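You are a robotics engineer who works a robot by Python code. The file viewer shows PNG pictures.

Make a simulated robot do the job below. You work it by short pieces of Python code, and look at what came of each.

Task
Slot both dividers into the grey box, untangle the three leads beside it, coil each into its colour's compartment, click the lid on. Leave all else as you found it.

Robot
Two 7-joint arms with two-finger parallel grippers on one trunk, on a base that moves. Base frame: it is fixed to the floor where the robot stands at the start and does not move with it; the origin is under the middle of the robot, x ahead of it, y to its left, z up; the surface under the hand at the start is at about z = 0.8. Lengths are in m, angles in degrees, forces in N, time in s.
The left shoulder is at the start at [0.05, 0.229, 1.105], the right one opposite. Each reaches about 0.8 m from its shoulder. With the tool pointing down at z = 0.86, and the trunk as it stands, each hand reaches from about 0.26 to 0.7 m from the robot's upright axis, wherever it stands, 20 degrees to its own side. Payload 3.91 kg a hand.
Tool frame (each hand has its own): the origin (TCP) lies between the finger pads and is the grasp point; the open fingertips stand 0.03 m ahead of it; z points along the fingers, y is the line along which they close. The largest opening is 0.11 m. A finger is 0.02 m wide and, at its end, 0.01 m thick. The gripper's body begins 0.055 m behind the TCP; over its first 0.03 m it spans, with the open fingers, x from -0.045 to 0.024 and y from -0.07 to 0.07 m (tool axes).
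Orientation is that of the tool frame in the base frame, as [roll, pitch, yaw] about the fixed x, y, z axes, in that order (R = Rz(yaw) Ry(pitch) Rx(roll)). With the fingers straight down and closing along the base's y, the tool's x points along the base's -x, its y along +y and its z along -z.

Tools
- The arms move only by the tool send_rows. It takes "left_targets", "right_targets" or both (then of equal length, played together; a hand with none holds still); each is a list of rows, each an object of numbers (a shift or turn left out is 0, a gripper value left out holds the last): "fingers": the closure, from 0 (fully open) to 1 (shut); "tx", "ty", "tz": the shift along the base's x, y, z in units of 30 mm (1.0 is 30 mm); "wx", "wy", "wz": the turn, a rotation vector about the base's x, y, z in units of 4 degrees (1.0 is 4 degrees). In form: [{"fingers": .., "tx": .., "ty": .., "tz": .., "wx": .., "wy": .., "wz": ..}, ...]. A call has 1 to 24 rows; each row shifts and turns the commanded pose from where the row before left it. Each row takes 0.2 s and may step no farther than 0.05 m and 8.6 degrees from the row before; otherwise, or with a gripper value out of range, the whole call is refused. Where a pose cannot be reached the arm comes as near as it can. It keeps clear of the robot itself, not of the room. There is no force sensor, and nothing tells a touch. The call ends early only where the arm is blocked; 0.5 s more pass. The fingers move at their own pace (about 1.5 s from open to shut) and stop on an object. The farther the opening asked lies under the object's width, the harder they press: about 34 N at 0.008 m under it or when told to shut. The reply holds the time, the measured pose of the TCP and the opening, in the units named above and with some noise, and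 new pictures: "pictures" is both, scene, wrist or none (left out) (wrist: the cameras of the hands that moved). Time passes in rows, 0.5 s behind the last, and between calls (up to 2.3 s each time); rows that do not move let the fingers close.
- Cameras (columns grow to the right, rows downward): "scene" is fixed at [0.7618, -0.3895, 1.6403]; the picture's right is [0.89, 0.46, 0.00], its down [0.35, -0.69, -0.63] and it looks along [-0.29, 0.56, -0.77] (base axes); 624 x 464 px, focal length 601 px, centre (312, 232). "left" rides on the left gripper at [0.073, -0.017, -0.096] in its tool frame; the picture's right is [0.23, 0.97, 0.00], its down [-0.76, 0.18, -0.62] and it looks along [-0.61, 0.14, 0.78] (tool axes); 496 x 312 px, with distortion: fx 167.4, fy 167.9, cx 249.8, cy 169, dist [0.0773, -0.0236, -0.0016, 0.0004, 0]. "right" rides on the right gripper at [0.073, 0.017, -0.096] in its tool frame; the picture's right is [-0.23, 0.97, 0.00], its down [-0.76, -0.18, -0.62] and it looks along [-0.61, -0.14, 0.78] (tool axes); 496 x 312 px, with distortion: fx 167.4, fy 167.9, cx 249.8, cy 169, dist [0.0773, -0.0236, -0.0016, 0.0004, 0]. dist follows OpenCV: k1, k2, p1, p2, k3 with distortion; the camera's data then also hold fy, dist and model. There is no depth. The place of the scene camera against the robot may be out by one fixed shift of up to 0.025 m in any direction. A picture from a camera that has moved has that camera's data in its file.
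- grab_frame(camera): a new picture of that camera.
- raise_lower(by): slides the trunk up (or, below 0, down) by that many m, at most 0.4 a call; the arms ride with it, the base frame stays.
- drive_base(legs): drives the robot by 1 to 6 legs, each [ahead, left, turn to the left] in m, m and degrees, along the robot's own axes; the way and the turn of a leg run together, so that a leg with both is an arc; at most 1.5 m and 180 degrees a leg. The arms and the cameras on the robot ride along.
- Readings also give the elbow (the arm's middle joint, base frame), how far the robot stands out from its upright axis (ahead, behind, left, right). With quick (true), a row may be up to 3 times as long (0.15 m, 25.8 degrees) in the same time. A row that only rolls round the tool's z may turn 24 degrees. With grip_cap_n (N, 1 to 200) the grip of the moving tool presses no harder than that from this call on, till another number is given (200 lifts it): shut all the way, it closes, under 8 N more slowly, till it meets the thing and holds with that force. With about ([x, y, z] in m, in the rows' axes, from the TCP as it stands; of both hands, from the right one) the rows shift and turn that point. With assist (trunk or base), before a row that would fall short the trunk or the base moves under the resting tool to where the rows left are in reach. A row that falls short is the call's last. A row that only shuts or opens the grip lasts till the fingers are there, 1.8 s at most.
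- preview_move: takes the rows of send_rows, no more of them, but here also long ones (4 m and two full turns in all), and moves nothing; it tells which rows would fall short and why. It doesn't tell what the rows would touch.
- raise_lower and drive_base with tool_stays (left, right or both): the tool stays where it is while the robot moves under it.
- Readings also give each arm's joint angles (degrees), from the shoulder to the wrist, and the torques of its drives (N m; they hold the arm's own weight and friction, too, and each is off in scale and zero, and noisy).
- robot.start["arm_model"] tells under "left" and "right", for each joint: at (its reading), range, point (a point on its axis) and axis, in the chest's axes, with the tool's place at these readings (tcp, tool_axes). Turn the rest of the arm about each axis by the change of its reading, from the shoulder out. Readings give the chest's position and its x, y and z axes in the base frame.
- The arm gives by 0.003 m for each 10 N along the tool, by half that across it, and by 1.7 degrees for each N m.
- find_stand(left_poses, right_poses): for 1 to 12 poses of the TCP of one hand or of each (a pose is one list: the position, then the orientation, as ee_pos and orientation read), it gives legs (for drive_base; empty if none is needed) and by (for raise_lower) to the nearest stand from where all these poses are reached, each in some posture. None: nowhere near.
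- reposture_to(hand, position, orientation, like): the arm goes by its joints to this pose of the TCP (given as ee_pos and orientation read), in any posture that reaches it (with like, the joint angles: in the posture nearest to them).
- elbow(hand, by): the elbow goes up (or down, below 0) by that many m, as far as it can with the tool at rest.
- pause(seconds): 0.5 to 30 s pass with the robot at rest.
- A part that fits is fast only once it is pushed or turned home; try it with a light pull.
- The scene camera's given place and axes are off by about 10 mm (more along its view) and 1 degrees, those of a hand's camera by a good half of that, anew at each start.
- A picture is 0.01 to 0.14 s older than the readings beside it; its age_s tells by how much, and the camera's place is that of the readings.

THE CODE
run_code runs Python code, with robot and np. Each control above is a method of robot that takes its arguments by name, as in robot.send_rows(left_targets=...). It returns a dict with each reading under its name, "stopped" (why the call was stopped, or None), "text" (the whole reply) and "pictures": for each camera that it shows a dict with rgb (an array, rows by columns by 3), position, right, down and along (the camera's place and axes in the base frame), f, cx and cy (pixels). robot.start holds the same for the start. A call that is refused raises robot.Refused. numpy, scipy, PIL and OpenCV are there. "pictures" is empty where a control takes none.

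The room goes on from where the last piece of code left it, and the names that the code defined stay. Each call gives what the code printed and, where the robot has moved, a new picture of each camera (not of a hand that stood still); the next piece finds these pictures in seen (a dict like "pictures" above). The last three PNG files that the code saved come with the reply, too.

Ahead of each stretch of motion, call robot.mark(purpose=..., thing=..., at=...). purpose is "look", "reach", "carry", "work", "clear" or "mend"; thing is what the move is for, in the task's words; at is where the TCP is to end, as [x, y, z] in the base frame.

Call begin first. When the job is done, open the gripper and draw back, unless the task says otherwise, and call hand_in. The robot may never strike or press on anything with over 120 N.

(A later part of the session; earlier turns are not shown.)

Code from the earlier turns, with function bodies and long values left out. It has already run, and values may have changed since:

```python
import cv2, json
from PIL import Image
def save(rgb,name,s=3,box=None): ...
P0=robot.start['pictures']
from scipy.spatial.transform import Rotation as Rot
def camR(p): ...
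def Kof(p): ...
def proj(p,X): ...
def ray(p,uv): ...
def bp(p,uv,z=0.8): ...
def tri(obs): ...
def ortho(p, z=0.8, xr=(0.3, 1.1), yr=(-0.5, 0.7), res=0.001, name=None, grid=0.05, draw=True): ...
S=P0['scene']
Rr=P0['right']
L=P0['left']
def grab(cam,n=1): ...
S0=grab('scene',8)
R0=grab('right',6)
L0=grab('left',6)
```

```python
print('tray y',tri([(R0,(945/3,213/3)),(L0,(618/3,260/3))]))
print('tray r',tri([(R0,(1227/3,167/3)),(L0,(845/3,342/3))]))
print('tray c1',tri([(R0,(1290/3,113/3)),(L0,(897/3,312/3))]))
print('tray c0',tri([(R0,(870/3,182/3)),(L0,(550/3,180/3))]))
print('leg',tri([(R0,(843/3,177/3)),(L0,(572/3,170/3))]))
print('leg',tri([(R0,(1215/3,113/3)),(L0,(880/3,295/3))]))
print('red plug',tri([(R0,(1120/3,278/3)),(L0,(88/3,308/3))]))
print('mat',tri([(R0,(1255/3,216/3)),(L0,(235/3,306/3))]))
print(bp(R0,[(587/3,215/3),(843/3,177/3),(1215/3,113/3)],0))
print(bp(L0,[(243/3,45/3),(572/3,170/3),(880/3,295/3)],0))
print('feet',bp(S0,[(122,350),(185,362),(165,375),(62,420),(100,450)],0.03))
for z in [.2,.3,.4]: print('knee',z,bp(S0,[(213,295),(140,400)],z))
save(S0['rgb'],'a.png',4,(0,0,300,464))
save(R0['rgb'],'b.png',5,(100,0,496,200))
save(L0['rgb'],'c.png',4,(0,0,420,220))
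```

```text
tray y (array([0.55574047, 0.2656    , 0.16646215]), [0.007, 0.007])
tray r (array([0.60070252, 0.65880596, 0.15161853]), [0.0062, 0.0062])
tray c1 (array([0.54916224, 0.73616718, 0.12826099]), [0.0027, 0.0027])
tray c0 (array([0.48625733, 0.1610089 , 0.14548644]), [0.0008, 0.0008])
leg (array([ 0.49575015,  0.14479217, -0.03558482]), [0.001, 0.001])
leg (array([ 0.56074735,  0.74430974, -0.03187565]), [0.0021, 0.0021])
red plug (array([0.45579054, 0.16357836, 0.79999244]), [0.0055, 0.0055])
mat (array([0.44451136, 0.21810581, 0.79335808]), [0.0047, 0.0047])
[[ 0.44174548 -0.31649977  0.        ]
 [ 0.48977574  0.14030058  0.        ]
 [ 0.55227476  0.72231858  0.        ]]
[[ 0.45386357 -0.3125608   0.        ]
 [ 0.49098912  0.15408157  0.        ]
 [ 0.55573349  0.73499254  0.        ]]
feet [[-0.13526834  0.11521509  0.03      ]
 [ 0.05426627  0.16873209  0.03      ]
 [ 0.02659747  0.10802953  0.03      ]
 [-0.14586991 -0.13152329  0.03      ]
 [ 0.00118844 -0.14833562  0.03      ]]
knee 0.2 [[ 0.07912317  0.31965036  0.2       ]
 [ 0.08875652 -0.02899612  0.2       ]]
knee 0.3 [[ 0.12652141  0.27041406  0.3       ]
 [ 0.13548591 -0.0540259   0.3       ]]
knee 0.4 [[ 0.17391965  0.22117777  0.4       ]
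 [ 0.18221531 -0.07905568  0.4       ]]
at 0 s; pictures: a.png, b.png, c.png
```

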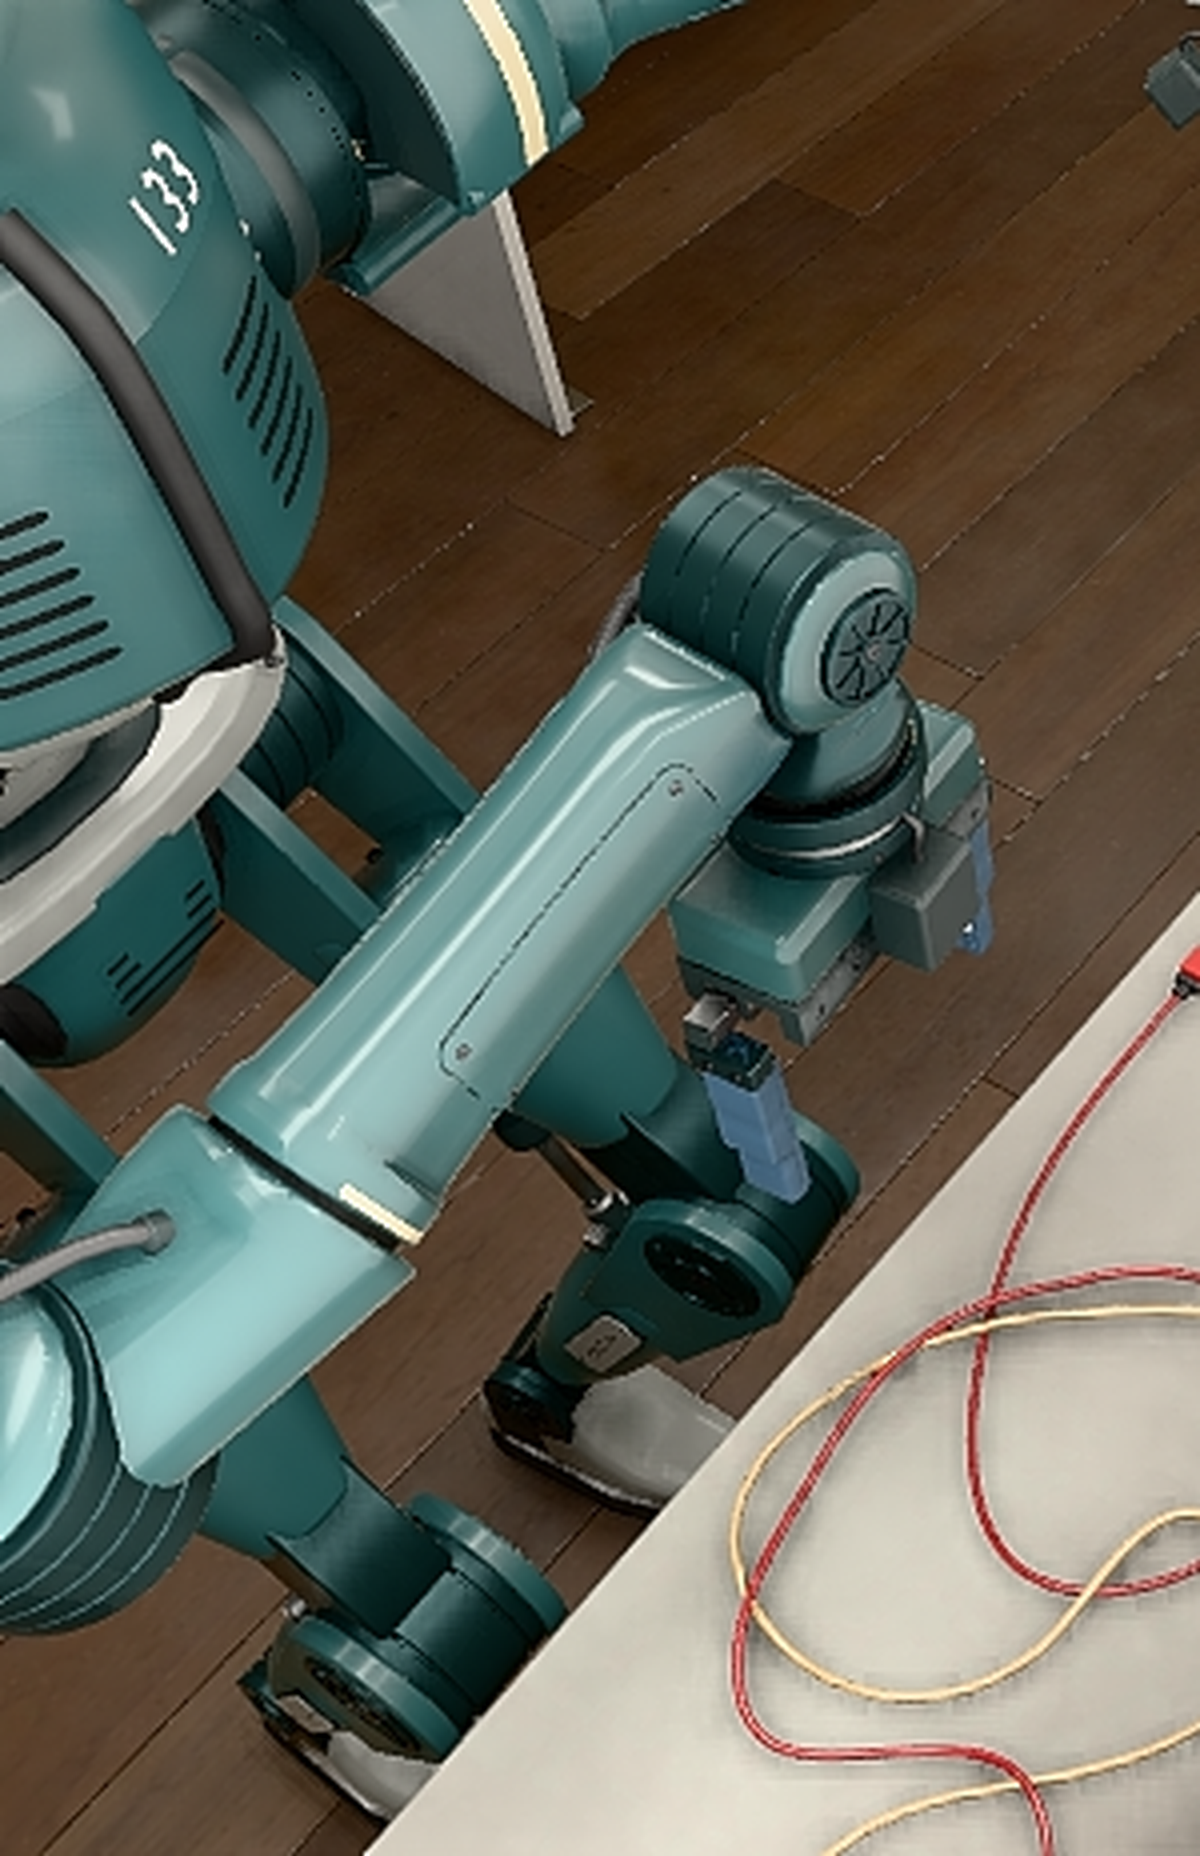

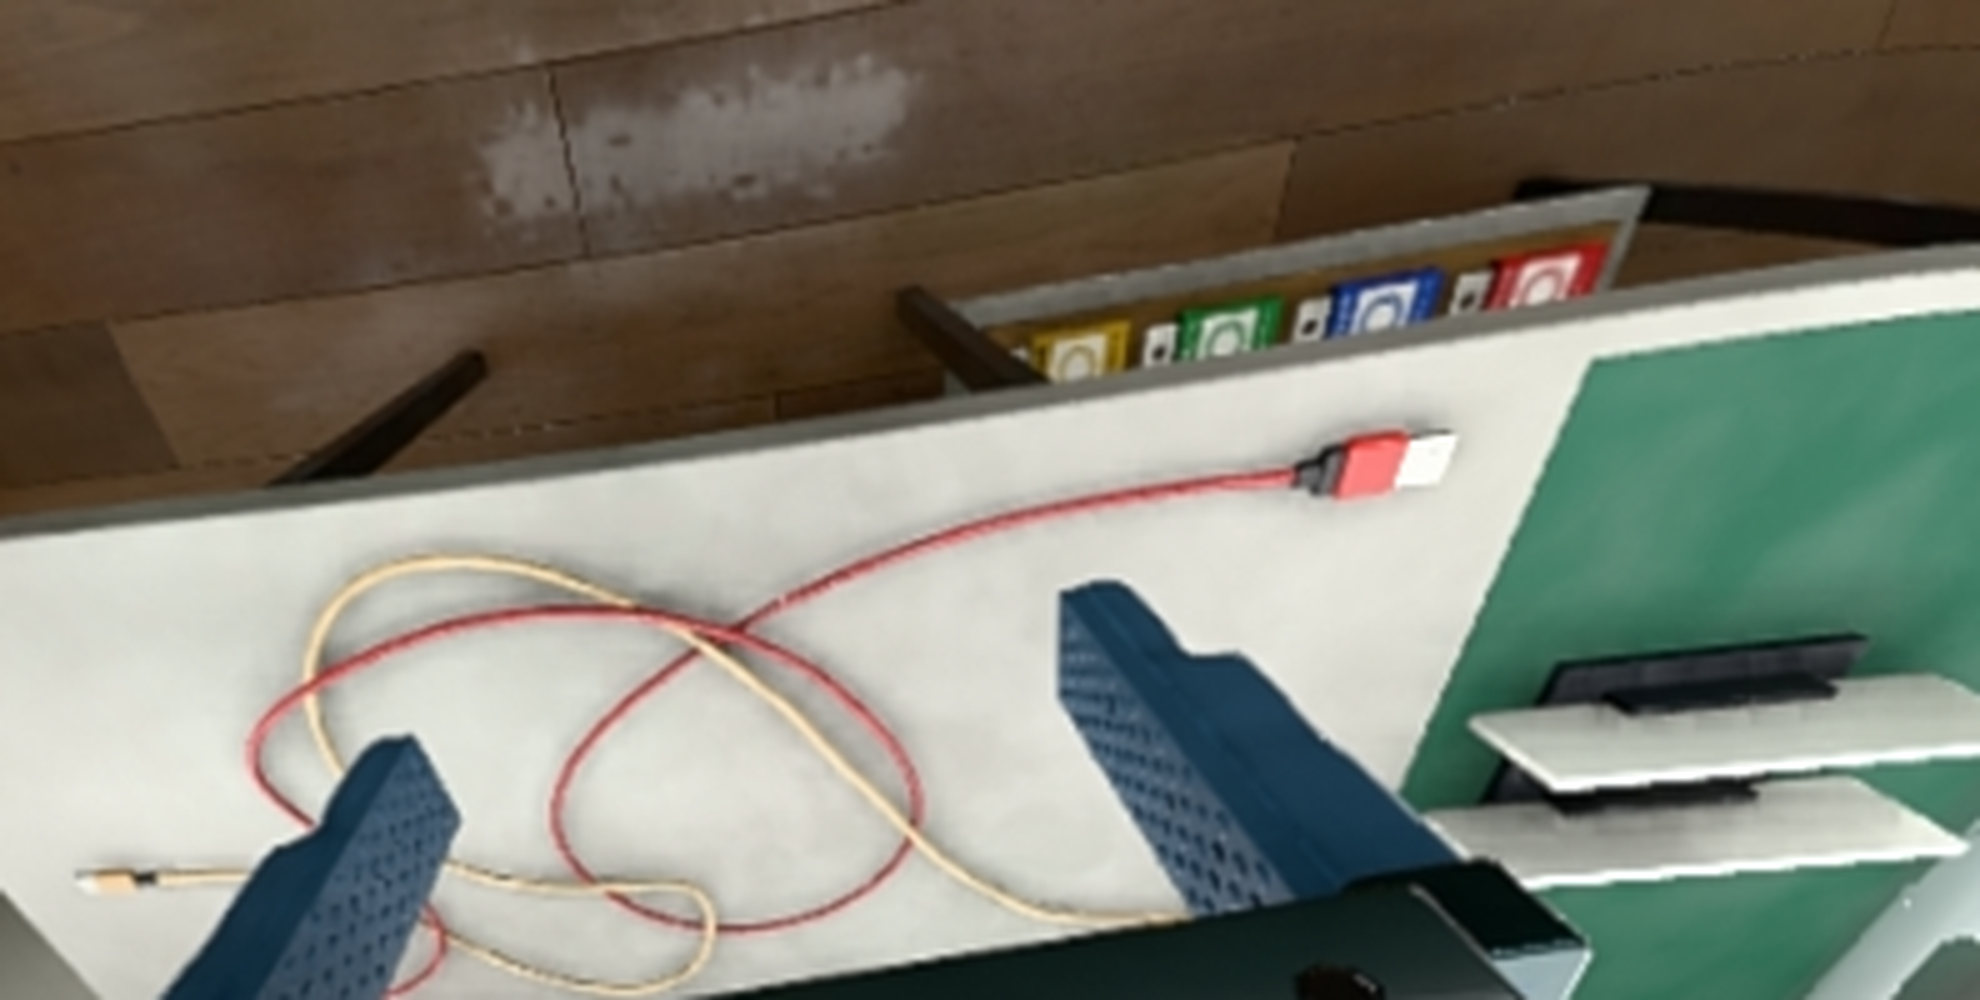

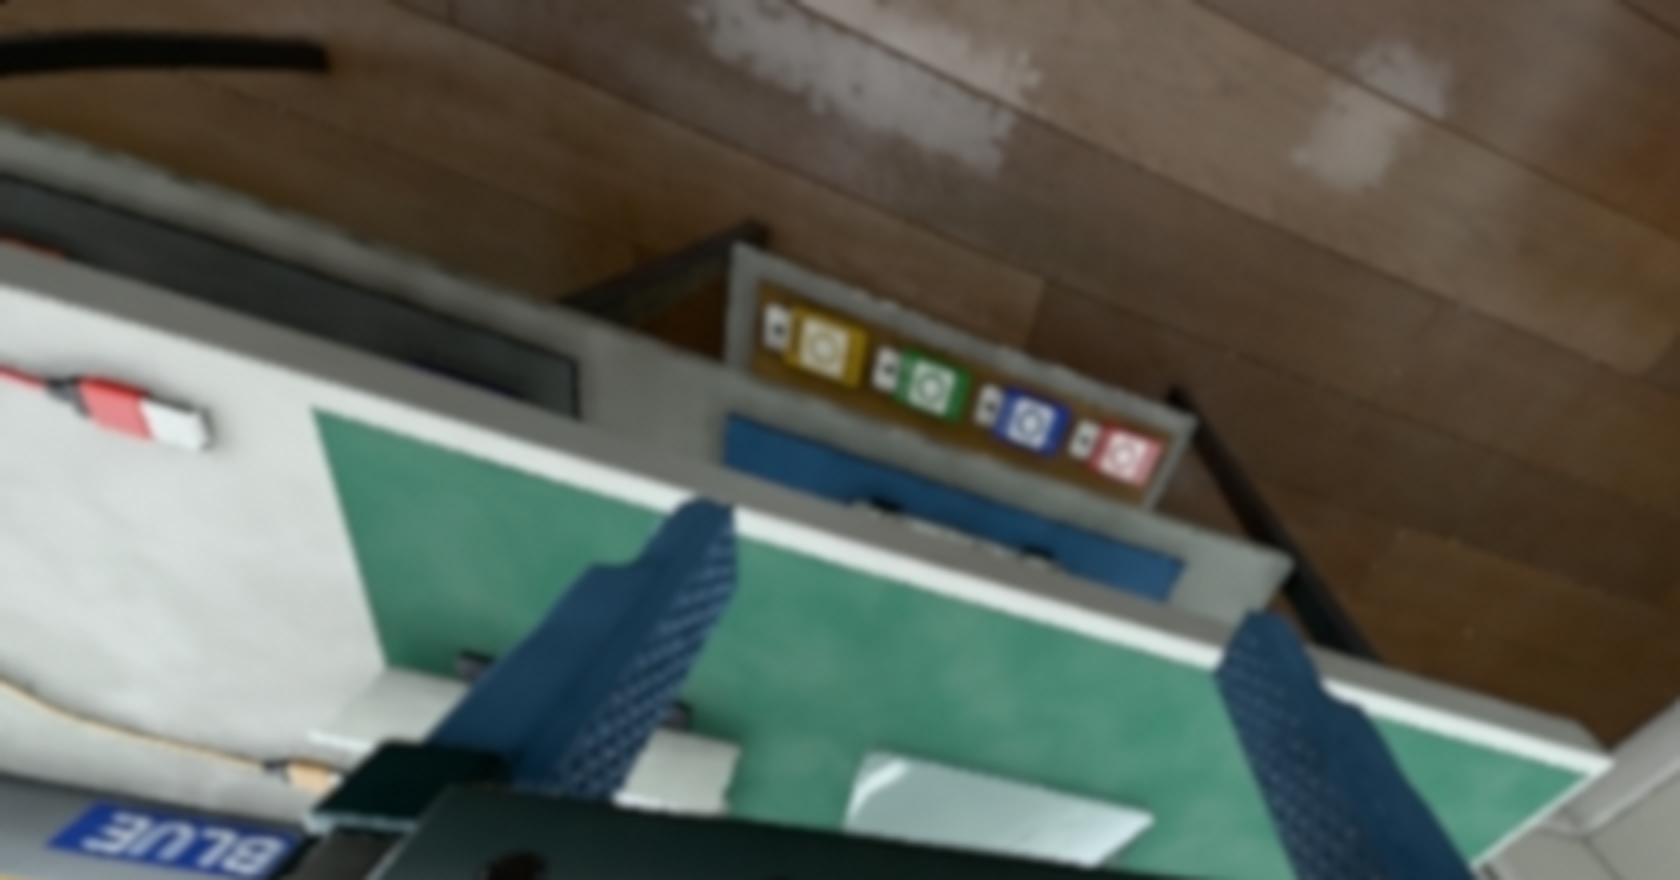

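```python
LOG={'S0':S0,'R0':R0,'L0':L0}
def show(r,keys=('stopped','clock','left_ee_pos','left_orientation','left_opening','right_ee_pos','right_orientation','right_opening','left_joint angles','right_joint angles','robot x, y, heading','chest position')):
    for k in keys: print(k,':',r.get(k))
robot.mark(purpose='reach',thing='dividers',at=[0.62,0.40,0.936])
r=robot.drive_base(legs=[[0.19,0.0,-6.0]])
print(r['text']); ST=r
```

```text
clock: 1.8
left_ee_pos: [0.6289, 0.3865, 0.9369]
left_orientation: [-180.0, -0.1, 174.0]
left_opening: 0.1098
left_joint angles: [39.3, 75.9, -27.2, 104.6, 82.5, -105.1, 21.4]
left_joint torques: [7.79, 8.3, 6.34, 0.75, -0.01, -0.05, 0.01]
left_elbow: [0.3618, 0.5022, 1.0492]
right_ee_pos: [0.6036, -0.0618, 0.9618]
right_orientation: [180.0, -0.1, 174.0]
right_opening: 0.1101
right_joint angles: [81.6, 14.6, -71.8, 97.9, -96.1, 106.9, -98.9]
right_joint torques: [12.34, -0.91, 8.44, -0.49, -0.26, 0.16, 0.06]
right_elbow: [0.5091, -0.3357, 1.0679]
trunk travel left (down, up): [-0.325, 0.178]
robot x, y, heading: [0.1906, -0.0076, -6.0]
stands out: [0.462, 0.295, 0.592, 0.348]
chest position: [0.191, -0.0097, 1.1054]
chest axes: [[0.9945, -0.1046, -0.0003], [0.1046, 0.9945, 0.0], [0.0003, 0.0, 1.0]]
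at 2 s; pictures: scene, right, left
```

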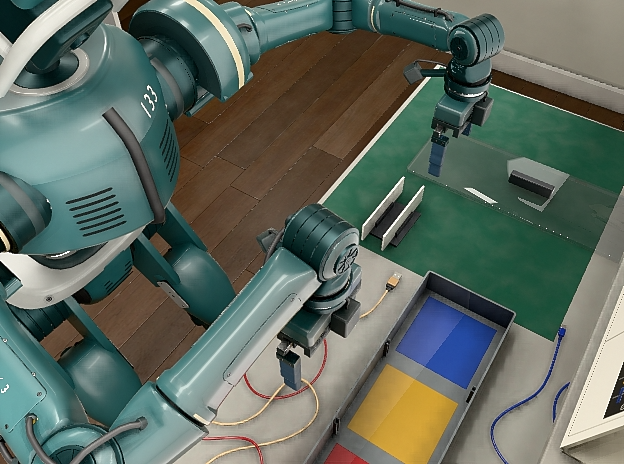

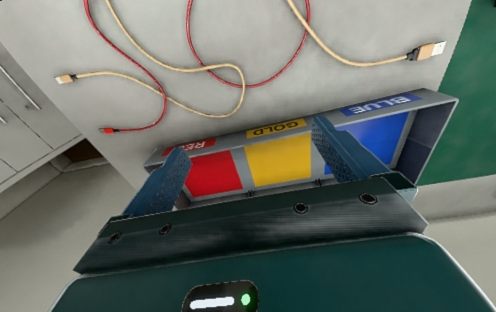

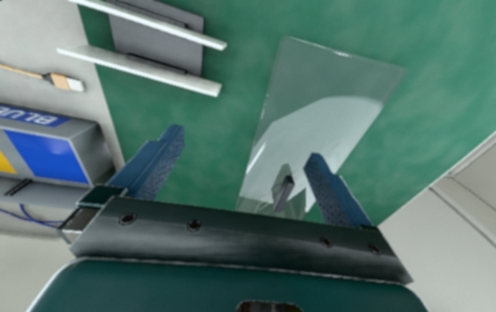

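```python
def grab(cam,n=1):
    rs=[robot.grab_frame(camera=cam) for i in range(n)]
    ps=[r['pictures'][cam] for r in rs]
    p=dict(ps[-1])
    if n>1:
        p['rgb']=np.clip(np.mean([q['rgb'].astype(float) for q in ps],0)+.5,0,255).astype(np.uint8)
        for k in ['position','right','down','along']: p[k]=np.mean([q[k] for q in ps],0)
    p['cam']=cam
    p['rd']={k:np.mean([r[k] for r in rs],0) for k in rs[0] if k.endswith('ee_pos') or k.endswith('opening')}
    for k in rs[0]:
        if k.endswith('orientation'): p['rd'][k]=Rot.from_euler('xyz',[r[k] for r in rs],degrees=True).mean().as_euler('xyz',degrees=True)
    return p
S1=grab('scene',6);R1=grab('right',8);L1=grab('left',8)
print(R1['rd'],R1['position'],L1['position'])
save(R1['rgb'],'a.png',4,(0,0,496,230));save(L1['rgb'],'b.png',4,(0,0,496,260))
```

```text
{} [ 0.5329 -0.0372  1.0571] [0.5567 0.3772 1.0318]
at 2 s; pictures: a.png, b.png
```

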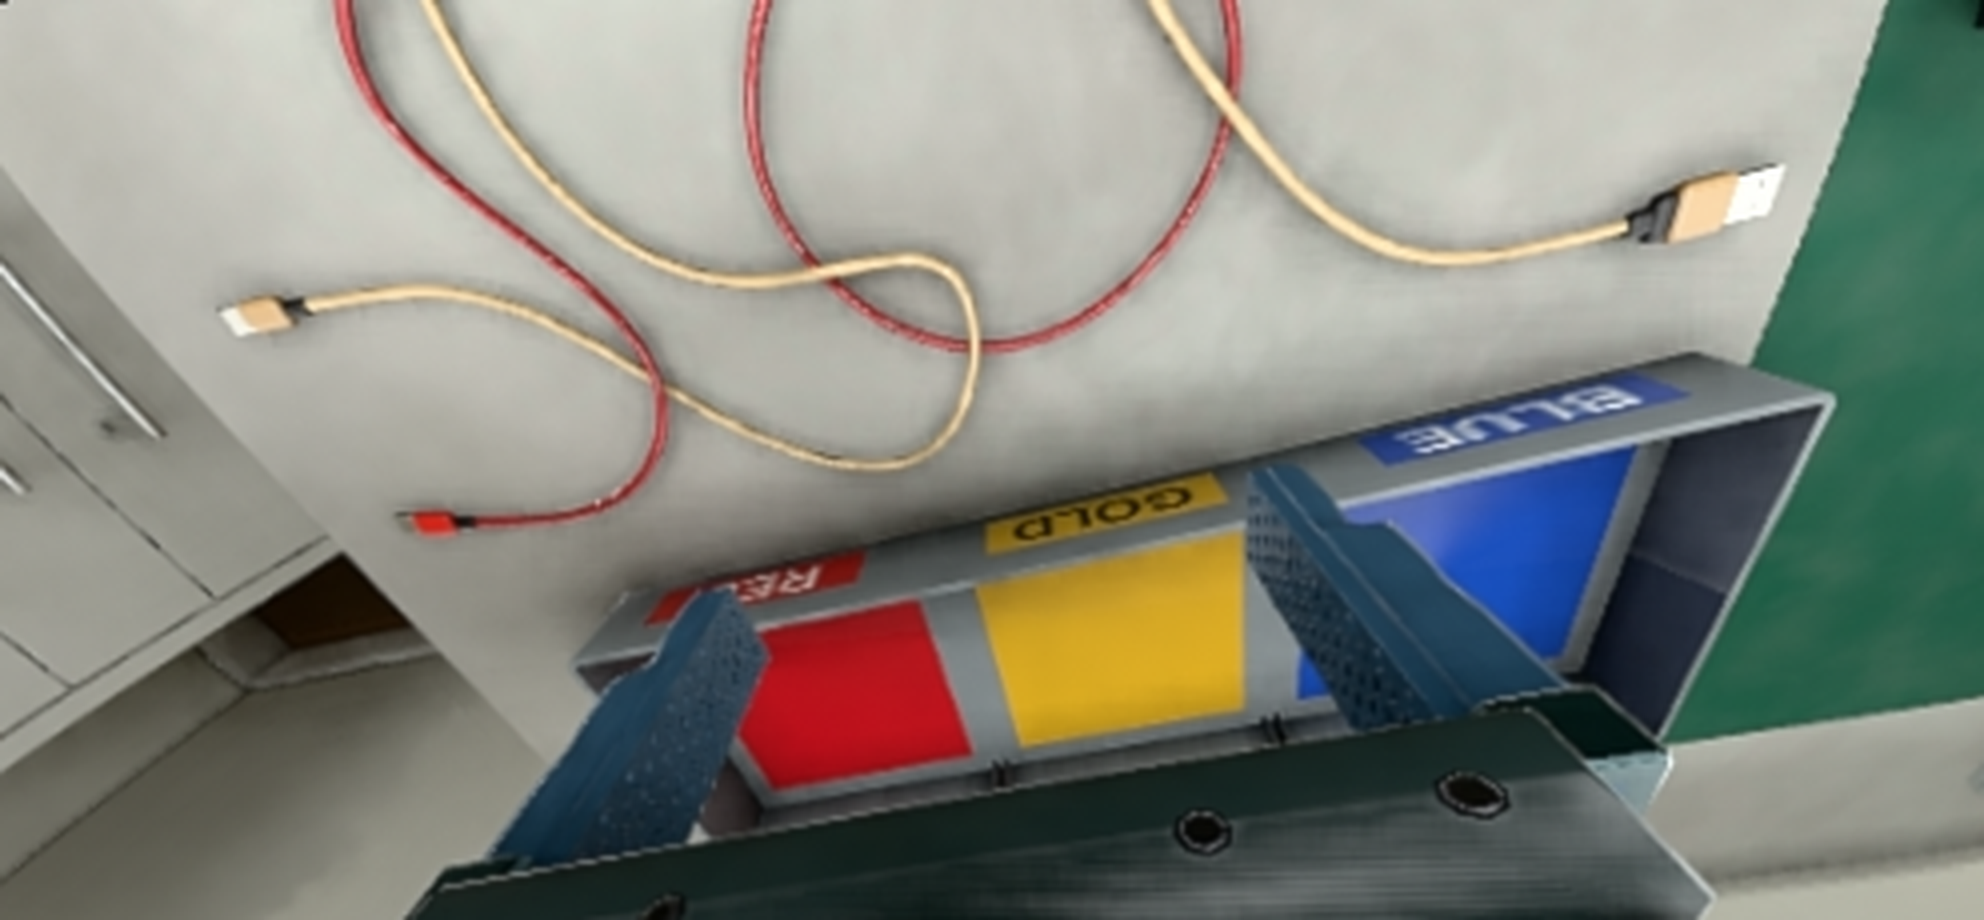

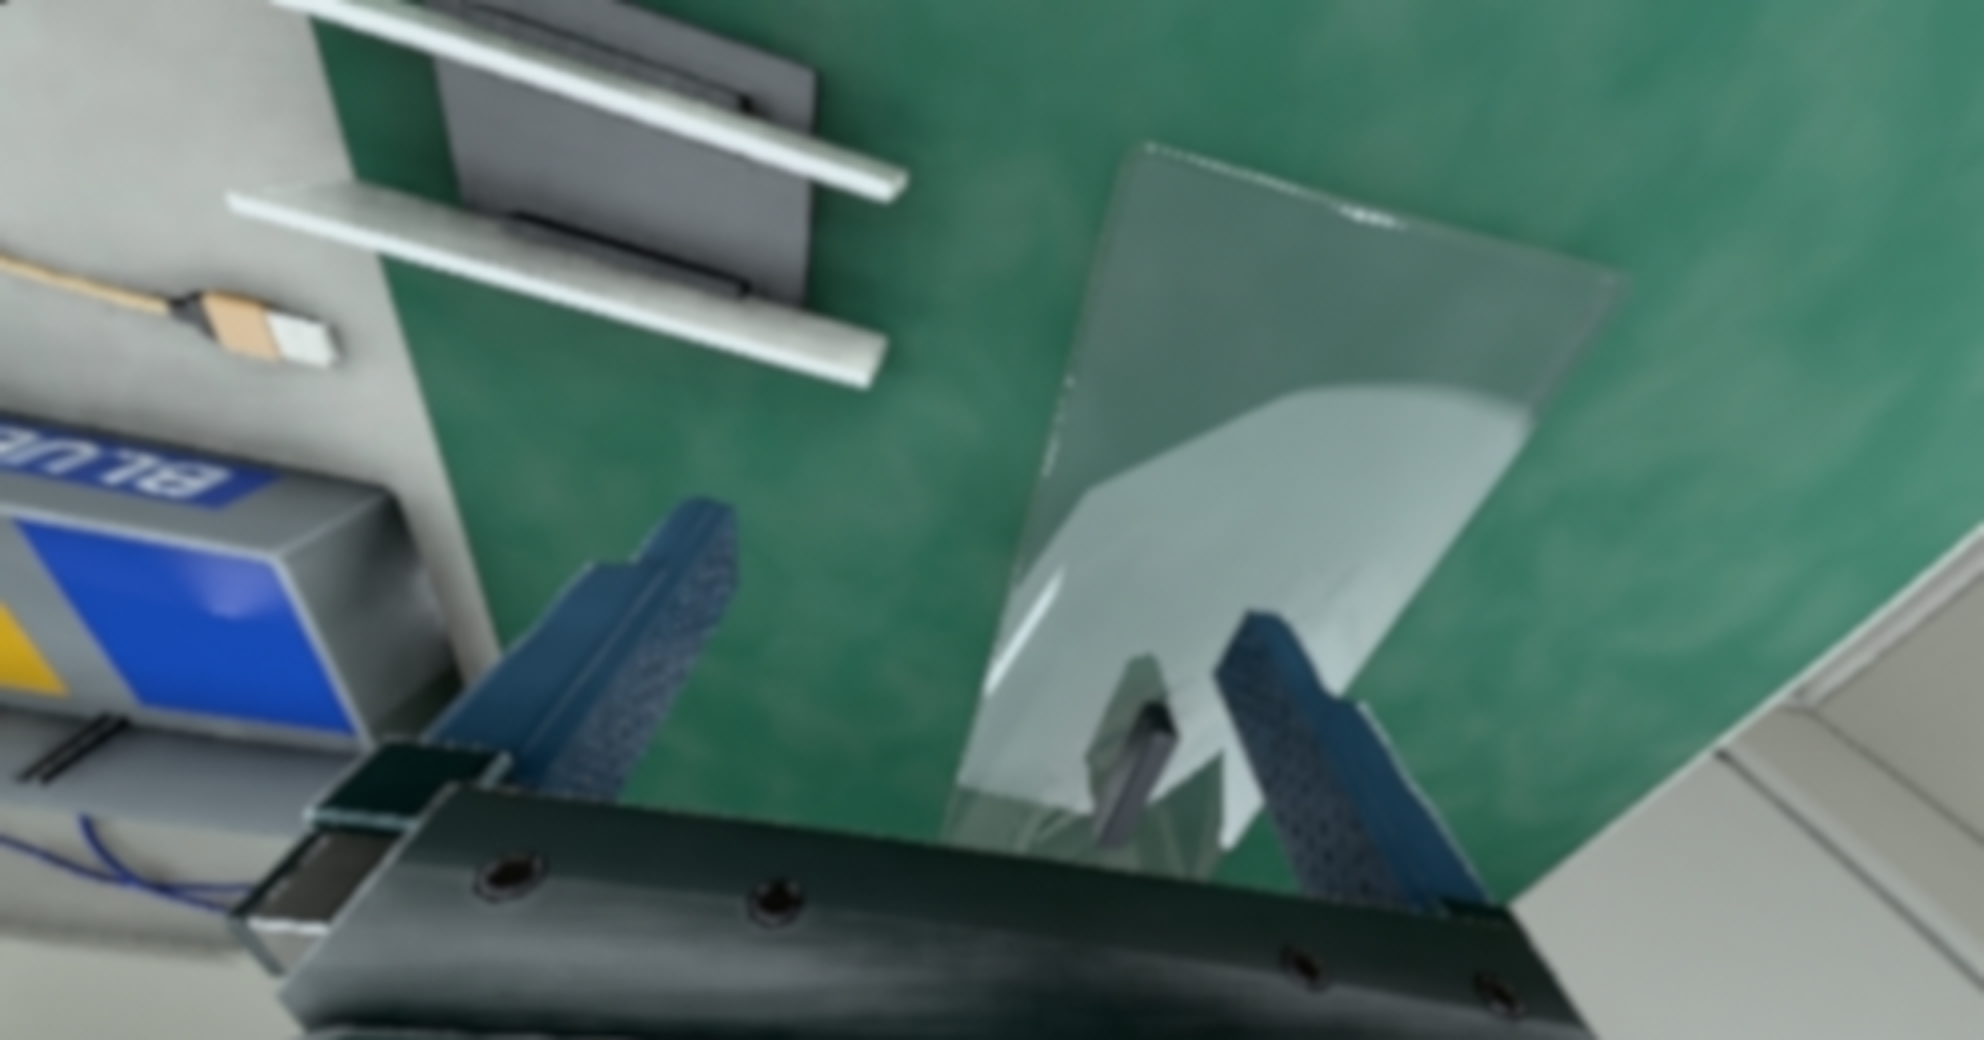

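```python
from scipy.spatial.transform import Slerp
def E(o): return Rot.from_euler('xyz',o,degrees=True)
def Rz(a): return Rot.from_euler('z',a,degrees=True)
def Ry(a): return Rot.from_euler('y',a,degrees=True)
def Rx(a): return Rot.from_euler('x',a,degrees=True)
DOWN=E([180,0,180])
def ori(yaw=0,pitch=0,roll=0):
    # yaw about z from the start pose; pitch>0 swings the fingers away from the camera side (ahead at yaw 0)
    return Rz(yaw)*Ry(-pitch)*Rx(roll)*DOWN
CMD={}
def sync(r,hands=('left','right')):
    for h in hands:
        f=CMD[h][2] if h in CMD else 0.
        CMD[h]=[np.array(r[h+'_ee_pos'],float),E(r[h+'_orientation']),f]
sync(ST)
def fing(w): return float(np.clip(1-w/0.11,0,1))
def dense(h,wps,blend=0.04):
    P=[CMD[h][0]];Q=[CMD[h][1]];F=[CMD[h][2]]
    for w in wps:
        P.append(np.array(w[0],float) if w[0] is not None else P[-1]); Q.append(w[1] if len(w)>1 and w[1] is not None else Q[-1]); F.append(w[2] if len(w)>2 and w[2] is not None else F[-1])
    P=np.array(P)
    seg=np.array([max(np.linalg.norm(P[i+1]-P[i]),(Q[i+1]*Q[i].inv()).magnitude()*0.33,1e-5) for i in range(len(P)-1)])
    s=np.r_[0,np.cumsum(seg)]
    u=np.linspace(0,s[-1],600)
    p=np.c_[[np.interp(u,s,P[:,k]) for k in range(3)]].T
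    q=Slerp(s,Rot.concatenate(Q))(np.clip(u,0,s[-1])).as_quat()
    for i in range(1,len(q)):
        if q[i]@q[i-1]<0:q[i]*=-1
    f=np.interp(u,s,F)
    w=int(blend/(s[-1]/599)) if len(P)>2 else 0
    if w>1:
        def sm(a):
            o=a.copy()
            for i in range(len(a)):
                k=min(w,i,len(a)-1-i); o[i]=a[i-k:i+k+1].mean(0)
            return o
        p=sm(p);q=sm(q)
    return p,Rot.from_quat(q),f,s[-1]
def prof(n,a=0.25):
    t=(np.arange(n)+.5)/n
    v=np.minimum(1,np.minimum(t,1-t)/a) if n>2 else np.ones(n)
    return np.r_[0,np.cumsum(v)]/v.sum()
def samples(d,n,a=0.25):
    p,q,f,L=d; u=prof(n,a)*(len(p)-1); u=np.clip(u,0,len(p)-1); i=np.arange(len(p))
    return np.c_[[np.interp(u,i,p[:,k]) for k in range(3)]].T,Slerp(i,q)(u),np.interp(u,i,f)
def torows(p,q,f):
    rows=[]
    for i in range(1,len(p)):
        d=(p[i]-p[i-1])/0.03; w=(q[i]*q[i-1].inv()).as_rotvec(degrees=True)/4
        rows.append(dict(fingers=float(np.clip(f[i],0,1)),tx=float(d[0]),ty=float(d[1]),tz=float(d[2]),wx=float(w[0]),wy=float(w[1]),wz=float(w[2])))
    return rows
def brief(r,hands=('left','right')):
    print('t',r['clock'],'stopped',r['stopped'])
    for h in hands:
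        print(h,r[h+'_ee_pos'],r[h+'_orientation'],'open',r[h+'_opening'],'err mm',np.round((np.array(r[h+'_ee_pos'])-CMD[h][0])*1000,1),'deg',np.round((E(r[h+'_orientation'])*CMD[h][1].inv()).as_rotvec(degrees=True),1))
        print('   J',r[h+'_joint angles'],'T',r[h+'_joint torques'],'elb',r[h+'_elbow'])
def play(tr,preview=False,quiet=False,**kw):
    global ST
    rows={h:torows(*t) for h,t in tr.items()}; n=len(next(iter(rows.values())))
    if preview:
        k=int(np.ceil(n/24)); idx=list(range(0,n,k))+[n]
        r=robot.preview_move(**{h+'_targets':torows(t[0][idx],t[1][idx],t[2][idx]) for h,t in tr.items()}); print(n,'rows:',r['text']); return r
    nc=int(np.ceil(n/24)); cuts=np.linspace(0,n,nc+1).round().astype(int)
    for a,b in zip(cuts[:-1],cuts[1:]):
        r=robot.send_rows(**{h+'_targets':v[a:b] for h,v in rows.items()},**kw); ST=r
        for h,t in tr.items(): CMD[h]=[t[0][b].copy(),t[1][int(b)],float(t[2][b])]
        if r['stopped']:
            print('STOPPED',r['text']); break
    if not quiet: brief(r,tuple(tr))
    return r
def move(left=None,right=None,v=0.18,blend=0.04,preview=False,n=None,a=0.25,**kw):
    D={h:dense(h,w,blend) for h,w in (('left',left),('right',right)) if w}
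    if n is None: n=max(2,int(np.ceil(max(d[3] for d in D.values())/(v*0.2)/(1-a))))
    return play({h:samples(d,n,a) for h,d in D.items()},preview,**kw)
def grip(h,f,**kw):
    global ST
    r=robot.send_rows(**{h+'_targets':[dict(fingers=f)]},**kw); CMD[h][2]=f; ST=r; brief(r,(h,)); return r
def zoom(p,box,s,name=None,pts=None,tick=5):
    x0,y0,x1,y1=box
    im=cv2.resize(p['rgb'][y0:y1,x0:x1],None,fx=s,fy=s,interpolation=cv2.INTER_CUBIC)
    for x in range((x0//tick+1)*tick,x1,tick):
        c=int((x-x0+.5)*s); cv2.line(im,(c,0),(c,6),(255,0,255),1)
        if x%(2*tick)==0: cv2.putText(im,str(x),(c-12,18),0,0.4,(255,0,255),1)
    for y in range((y0//tick+1)*tick,y1,tick):
        c=int((y-y0+.5)*s); cv2.line(im,(0,c),(6,c),(255,0,255),1)
        if y%(2*tick)==0: cv2.putText(im,str(y),(8,c+4),0,0.4,(255,0,255),1)
    if pts is not None:
        for u,v in pts: cv2.circle(im,(int((u-x0+.5)*s),int((v-y0+.5)*s)),2,(0,255,255),-1)
    if name: Image.fromarray(im).save(name)
    return im
print('d2 top right end',tri([(L1,(230/4,202/4)),(L0,(312/4,738/4)),(S0,(340+262/6,110+760/6))]))
print('d2 top left end',tri([(L1,(866/4,382/4)),(R0,(100+1965/5,848/5)),(S0,(340+503/6,110+455/6))]))
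print('d1 top left end',tri([(L1,(888/4,195/4)),(S0,(340+383/6,110+402/6))]))
print('d1 top right end',tri([(R0,(100+1560/5,785/5)),(S0,(340+138/6,110+697/6))]))
print('box corner top',tri([(L1,(275/4,556/4)),(R1,(1833/4,398/4))]))
print('box corner bot',tri([(L1,(388/4,487/4)),(R1,(1695/4,352/4))]))
print('gold plug',tri([(L1,(245/4,325/4)),(R1,(1702/4,205/4))]))
```

```text
d2 top right end (array([0.57861155, 0.21732094, 0.8479891 ]), [0.0147, 0.0202, 0.0111])
d2 top left end (array([0.6041861 , 0.35204235, 0.84993766]), [0.0062, 0.0147, 0.0153])
d1 top left end (array([0.56623488, 0.35623198, 0.87211085]), [0.0041, 0.0041])
d1 top right end (array([0.54165865, 0.21888435, 0.85047227]), [0.0123, 0.0123])
box corner top (array([0.68266402, 0.17520226, 0.84216232]), [0.0047, 0.0047])
box corner bot (array([0.68198034, 0.17336012, 0.79188608]), [0.0053, 0.0053])
gold plug (array([0.63087982, 0.1585662 , 0.79803955]), [0.0051, 0.0051])
at 2 s; pictures: none, as the robot has not moved
```

```python
for yaw in (-96,84):
    move(left=[([0.597,0.285,0.925],ori(yaw),fing(0.035)),([0.597,0.285,0.86],),([0.597,0.285,0.95],),([0.73,0.02,0.93],ori(-6)),([0.73,0.02,0.86],),([0.715,-0.125,0.86],)],right=[([0.48,-0.30,1.08],ori(12,50))],preview=True)
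```

```text
53 rows: right hand would fall short: row 11, 12, 13, 14, 15, 16, 17, 18 (row 11: joint 4 at its end (1 is at the shoulder); short by 0.003 m and 1.0 degrees; the last pose is in reach with the trunk moved by -0.1 m; with assist the robot looks for a place from which the rows are in reach)
53 rows: right hand would fall short: row 11, 12, 13, 14, 15, 16, 17, 18 (row 11: joint 4 at its end (1 is at the shoulder); short by 0.003 m and 1.0 degrees; the last pose is in reach with the trunk moved by -0.1 m; with assist the robot looks for a place from which the rows are in reach)
at 2 s; pictures: scene
```

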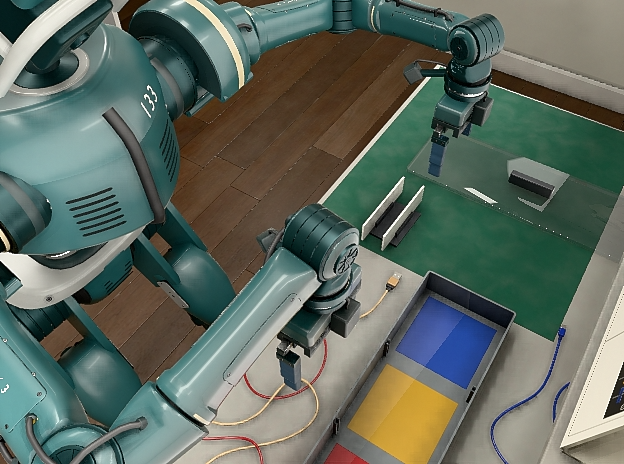

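```python
print('handle end',tri([(R0,(163/3,405/3)),(R1,(160/4,437/4))]))
print('cab corner',tri([(R0,(92/3,582/3)),(R1,(68/4,690/4))]))
print('cab corner',tri([(R0,(182/3,510/3)),(R1,(212/4,597/4))]))
print('red end plug',bp(R1,[(435/4,523/4),(400/4,520/4),(475/4,522/4)],0.798),'gold',bp(R1,[(265/4,312/4)],0.798))
move(left=[([0.597,0.285,0.925],ori(-96),fing(0.035))],right=[([0.62,-0.30,1.08],ori(30,55))],preview=True)
```

```text
handle end (array([ 0.50178871, -0.88136261,  0.38016894]), [0.0004, 0.0004])
cab corner (array([ 0.64005273, -0.92822134,  0.58376186]), [0.0001, 0.0001])
cab corner (array([ 0.63670648, -0.93432827,  0.43691253]), [0.0022, 0.0022])
red end plug [[ 0.57851161 -0.29465122  0.798     ]
 [ 0.57330606 -0.30640891  0.798     ]
 [ 0.58299268 -0.27954588  0.798     ]] gold [[ 0.50287366 -0.28464806  0.798     ]]
20 rows: every row is in reach
at 2 s; pictures: scene
```

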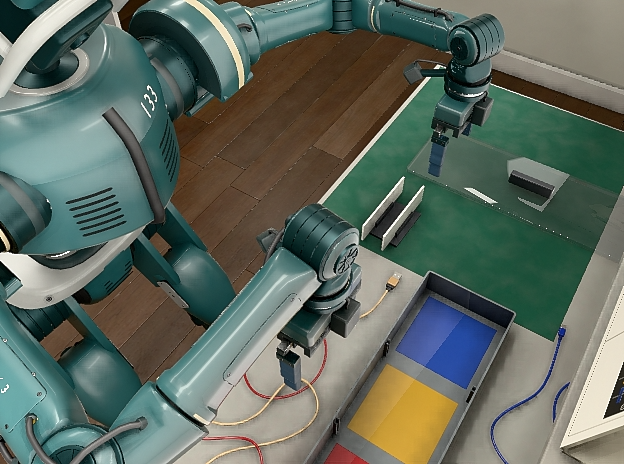

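```python
robot.mark(purpose='reach',thing='first divider',at=[0.597,0.285,0.925])
move(left=[([0.597,0.285,0.925],ori(-96),fing(0.04))],right=[([0.62,-0.30,1.08],ori(30,55))])
S2=grab('scene',6);R2=grab('right',8);L2=grab('left',8);ST2=ST
save(R2['rgb'][::-1,::-1].copy(),'a.png',4,(0,60,496,312));save(L2['rgb'],'b.png',4,(0,0,496,260))
```

```text
t 6.4 stopped None
left [0.598, 0.2846, 0.9266] [179.9, 0.0, 84.3] open 0.04 err mm [ 1.  -0.4  1.6] deg [-0.  -0.1  0.3]
   J [45.1, 69.0, -36.0, 119.6, 82.3, -106.8, -47.5] T [8.46, 5.49, 5.72, 0.52, -0.01, -0.05, 0.03] elb [0.3905, 0.4849, 1.0336]
right [0.6185, -0.3006, 1.0808] [179.5, 54.9, -150.7] open 0.1101 err mm [-1.5 -0.6  0.8] deg [ 0.2  0.2 -0.3]
   J [77.7, 80.0, -59.2, 126.3, -91.9, 52.4, -166.1] T [7.1, 1.48, 7.9, -2.76, -0.37, -0.8, 0.03] elb [0.255, -0.5536, 1.1003]
at 6 s; pictures: scene, right, left, a.png, b.png
```

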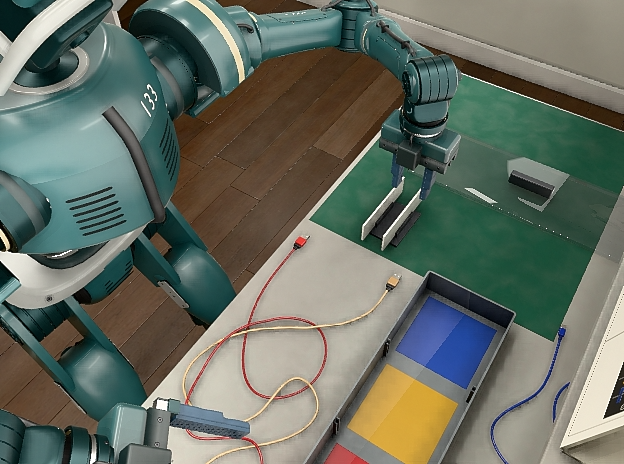

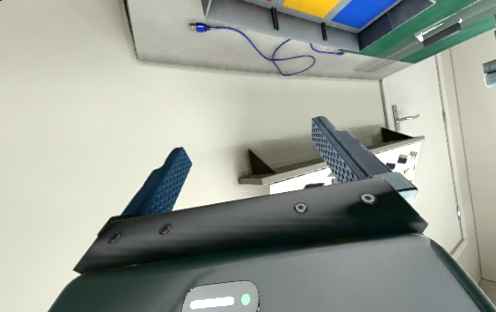

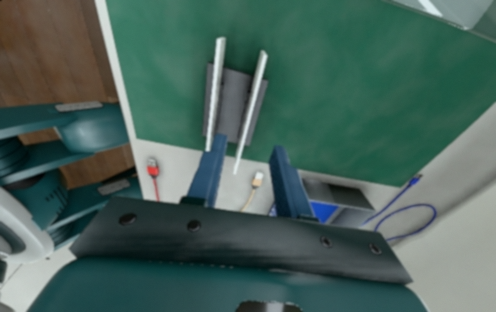

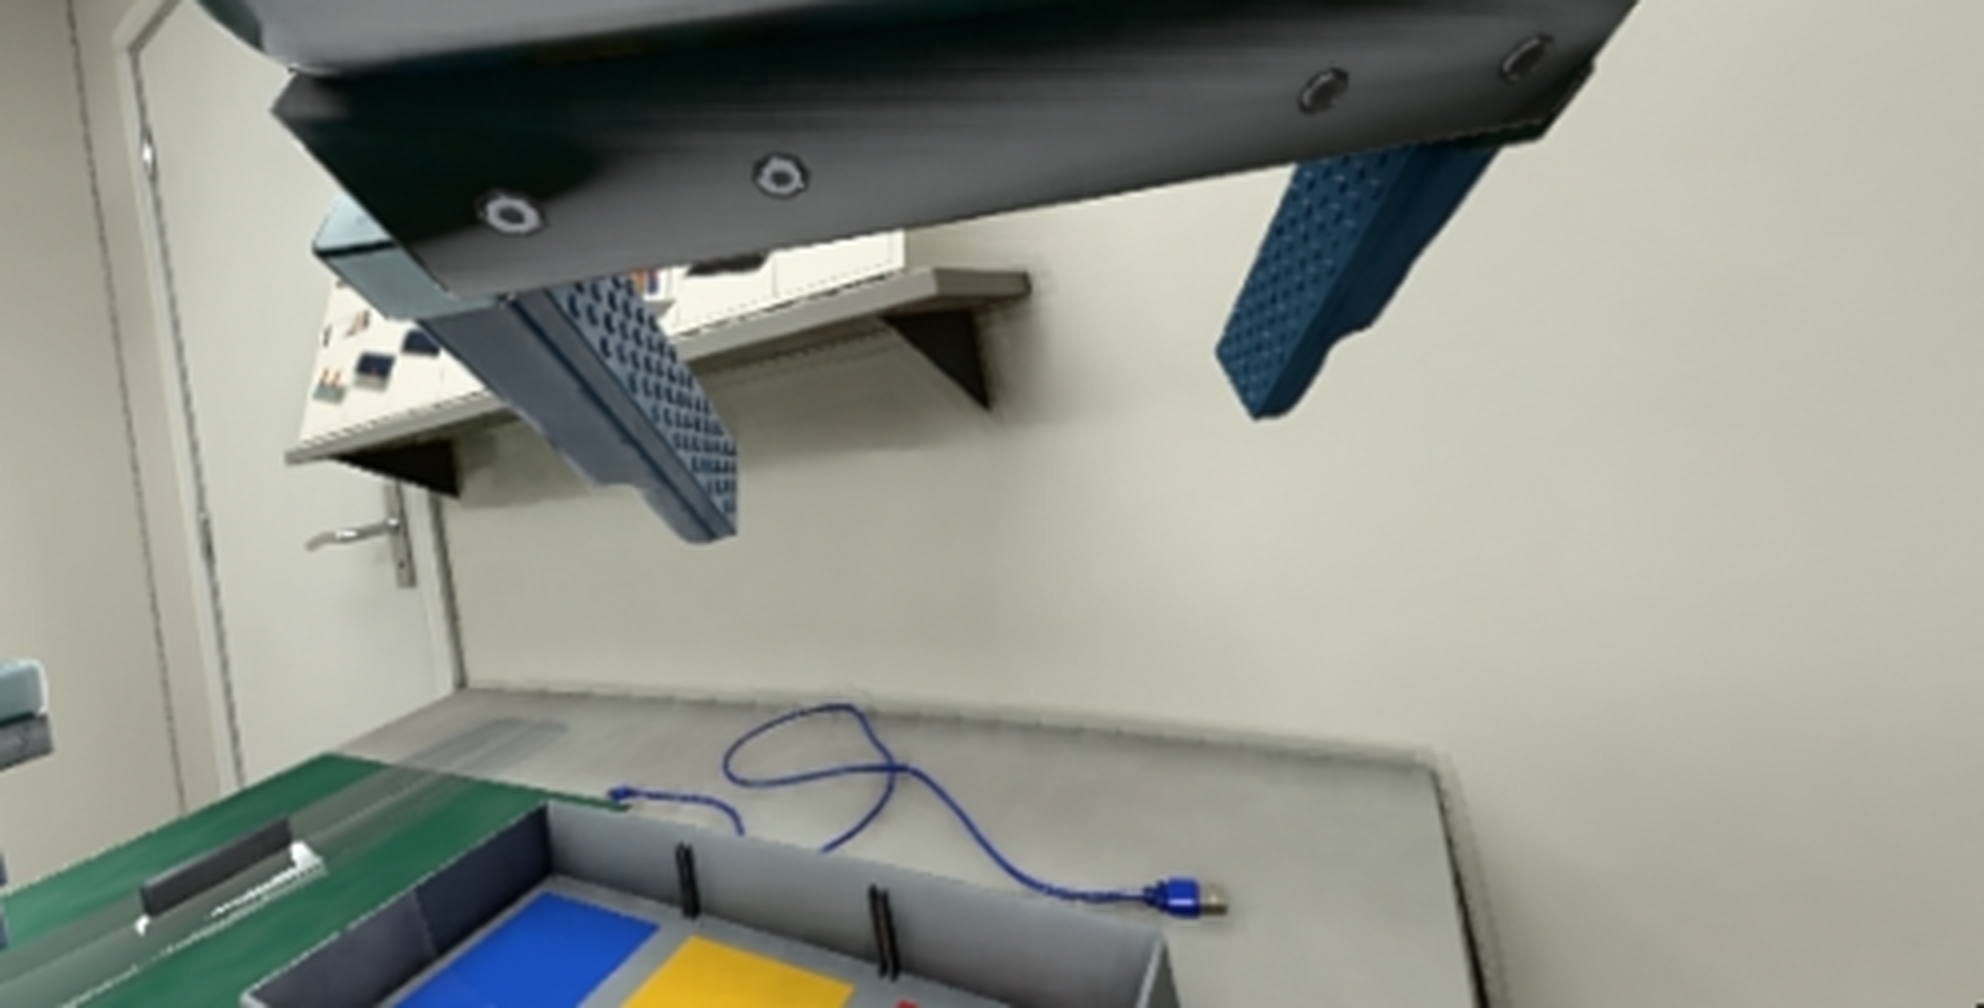

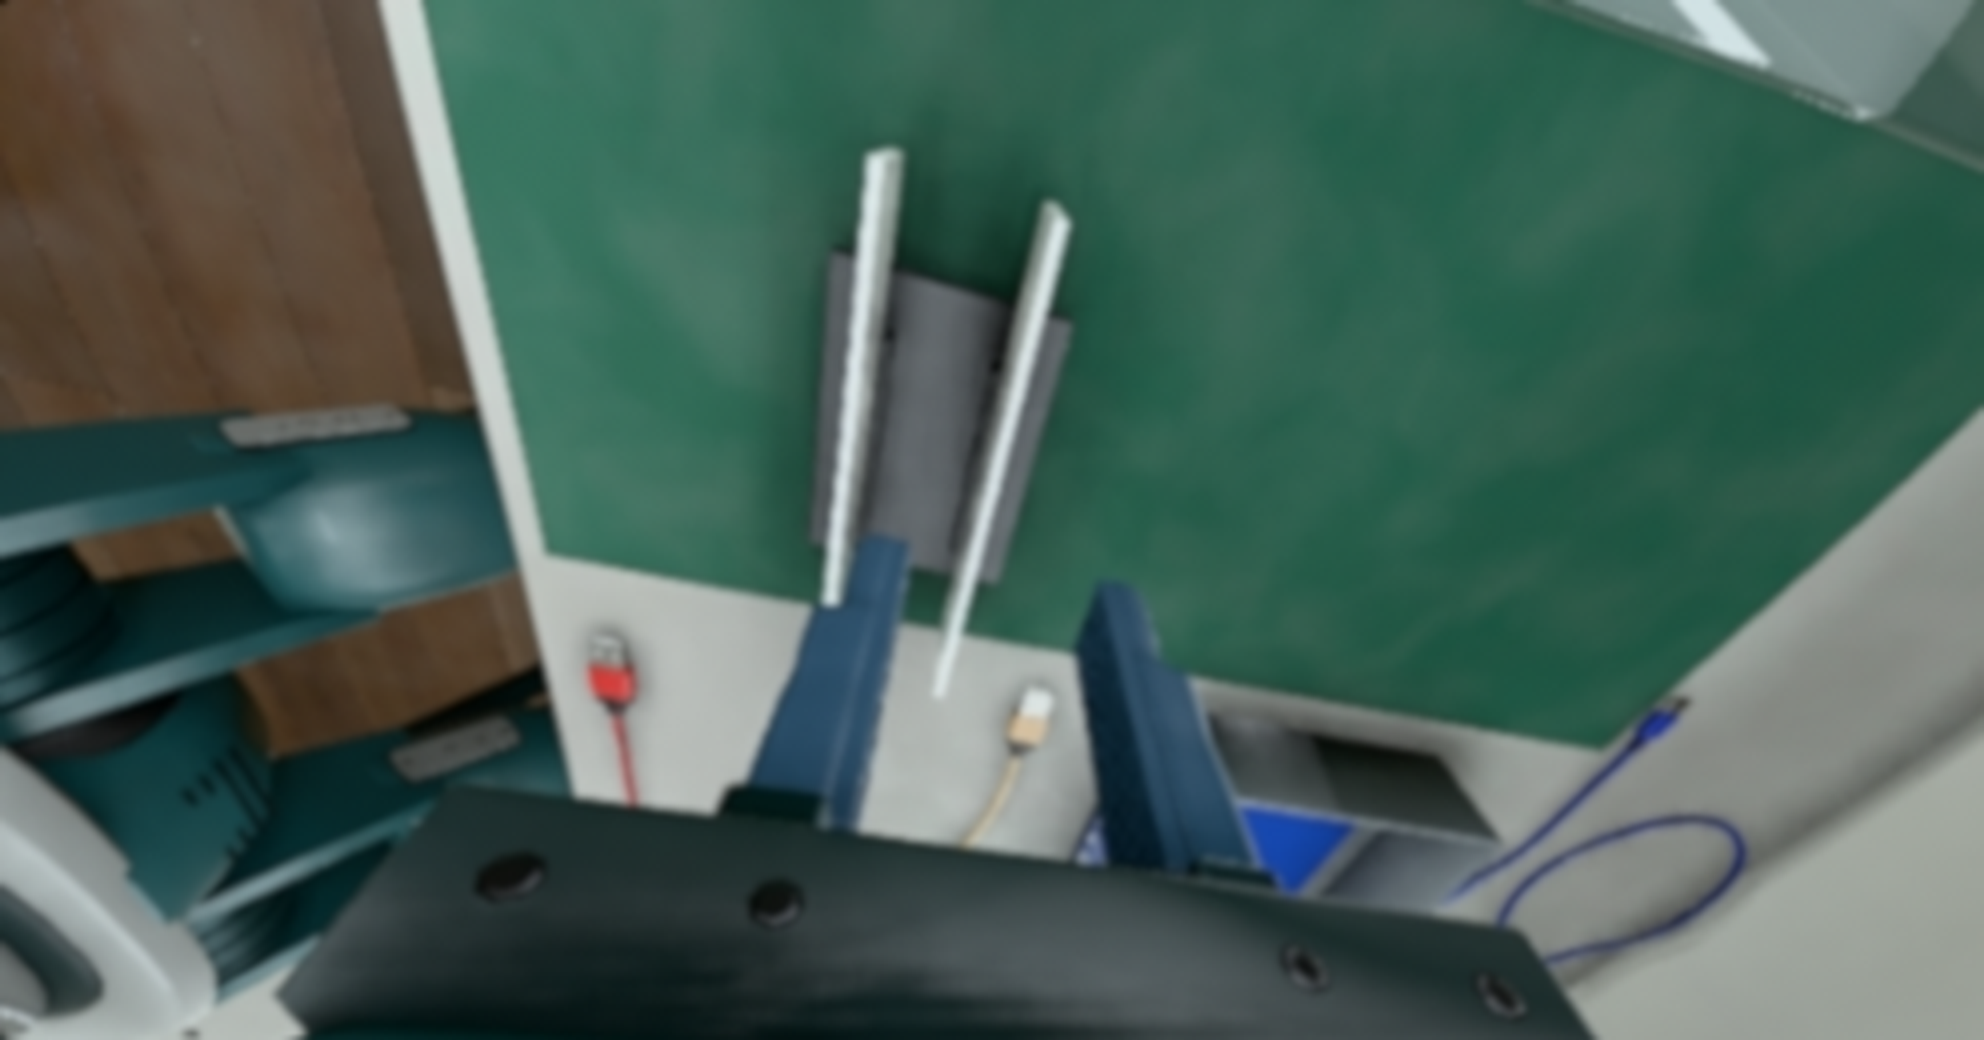

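```python
def zoom(p,box,s,name=None,pts=None,tick=5,gam=1.0,lines=None):
    x0,y0,x1,y1=box
    im=cv2.resize(p['rgb'][y0:y1,x0:x1],None,fx=s,fy=s,interpolation=cv2.INTER_CUBIC)
    if gam!=1: im=(255*(im/255.)**gam).astype(np.uint8)
    for x in range((x0//tick+1)*tick,x1,tick):
        c=int((x-x0)*s); cv2.line(im,(c,0),(c,6),(255,0,255),1)
        if x%(2*tick)==0: cv2.putText(im,str(x),(c-12,18),0,0.4,(255,0,255),1)
    for y in range((y0//tick+1)*tick,y1,tick):
        c=int((y-y0)*s); cv2.line(im,(0,c),(6,c),(255,0,255),1)
        if y%(2*tick)==0: cv2.putText(im,str(y),(8,c+4),0,0.4,(255,0,255),1)
    if pts is not None:
        for u,v in pts: cv2.circle(im,(int((u-x0)*s),int((v-y0)*s)),2,(0,255,255),-1)
    if lines is not None:
        for l in lines:
            l=np.array(l); l=l[l[:,0]>-900]
            if len(l)>1: cv2.polylines(im,[((l-[x0,y0])*s*8).astype(np.int32)],False,(0,255,255),1,cv2.LINE_AA,3)
    if name: Image.fromarray(im).save(name)
    return im
zoom(R2,(170,0,450,90),7,'a.png',gam=0.8)
zoom(R1,(130,80,470,230),6,'b.png',gam=0.7)
zoom(S2,(340,120,480,260),10,'c.png',gam=0.8);
```

```text
at 6 s; pictures: a.png, c.png
```

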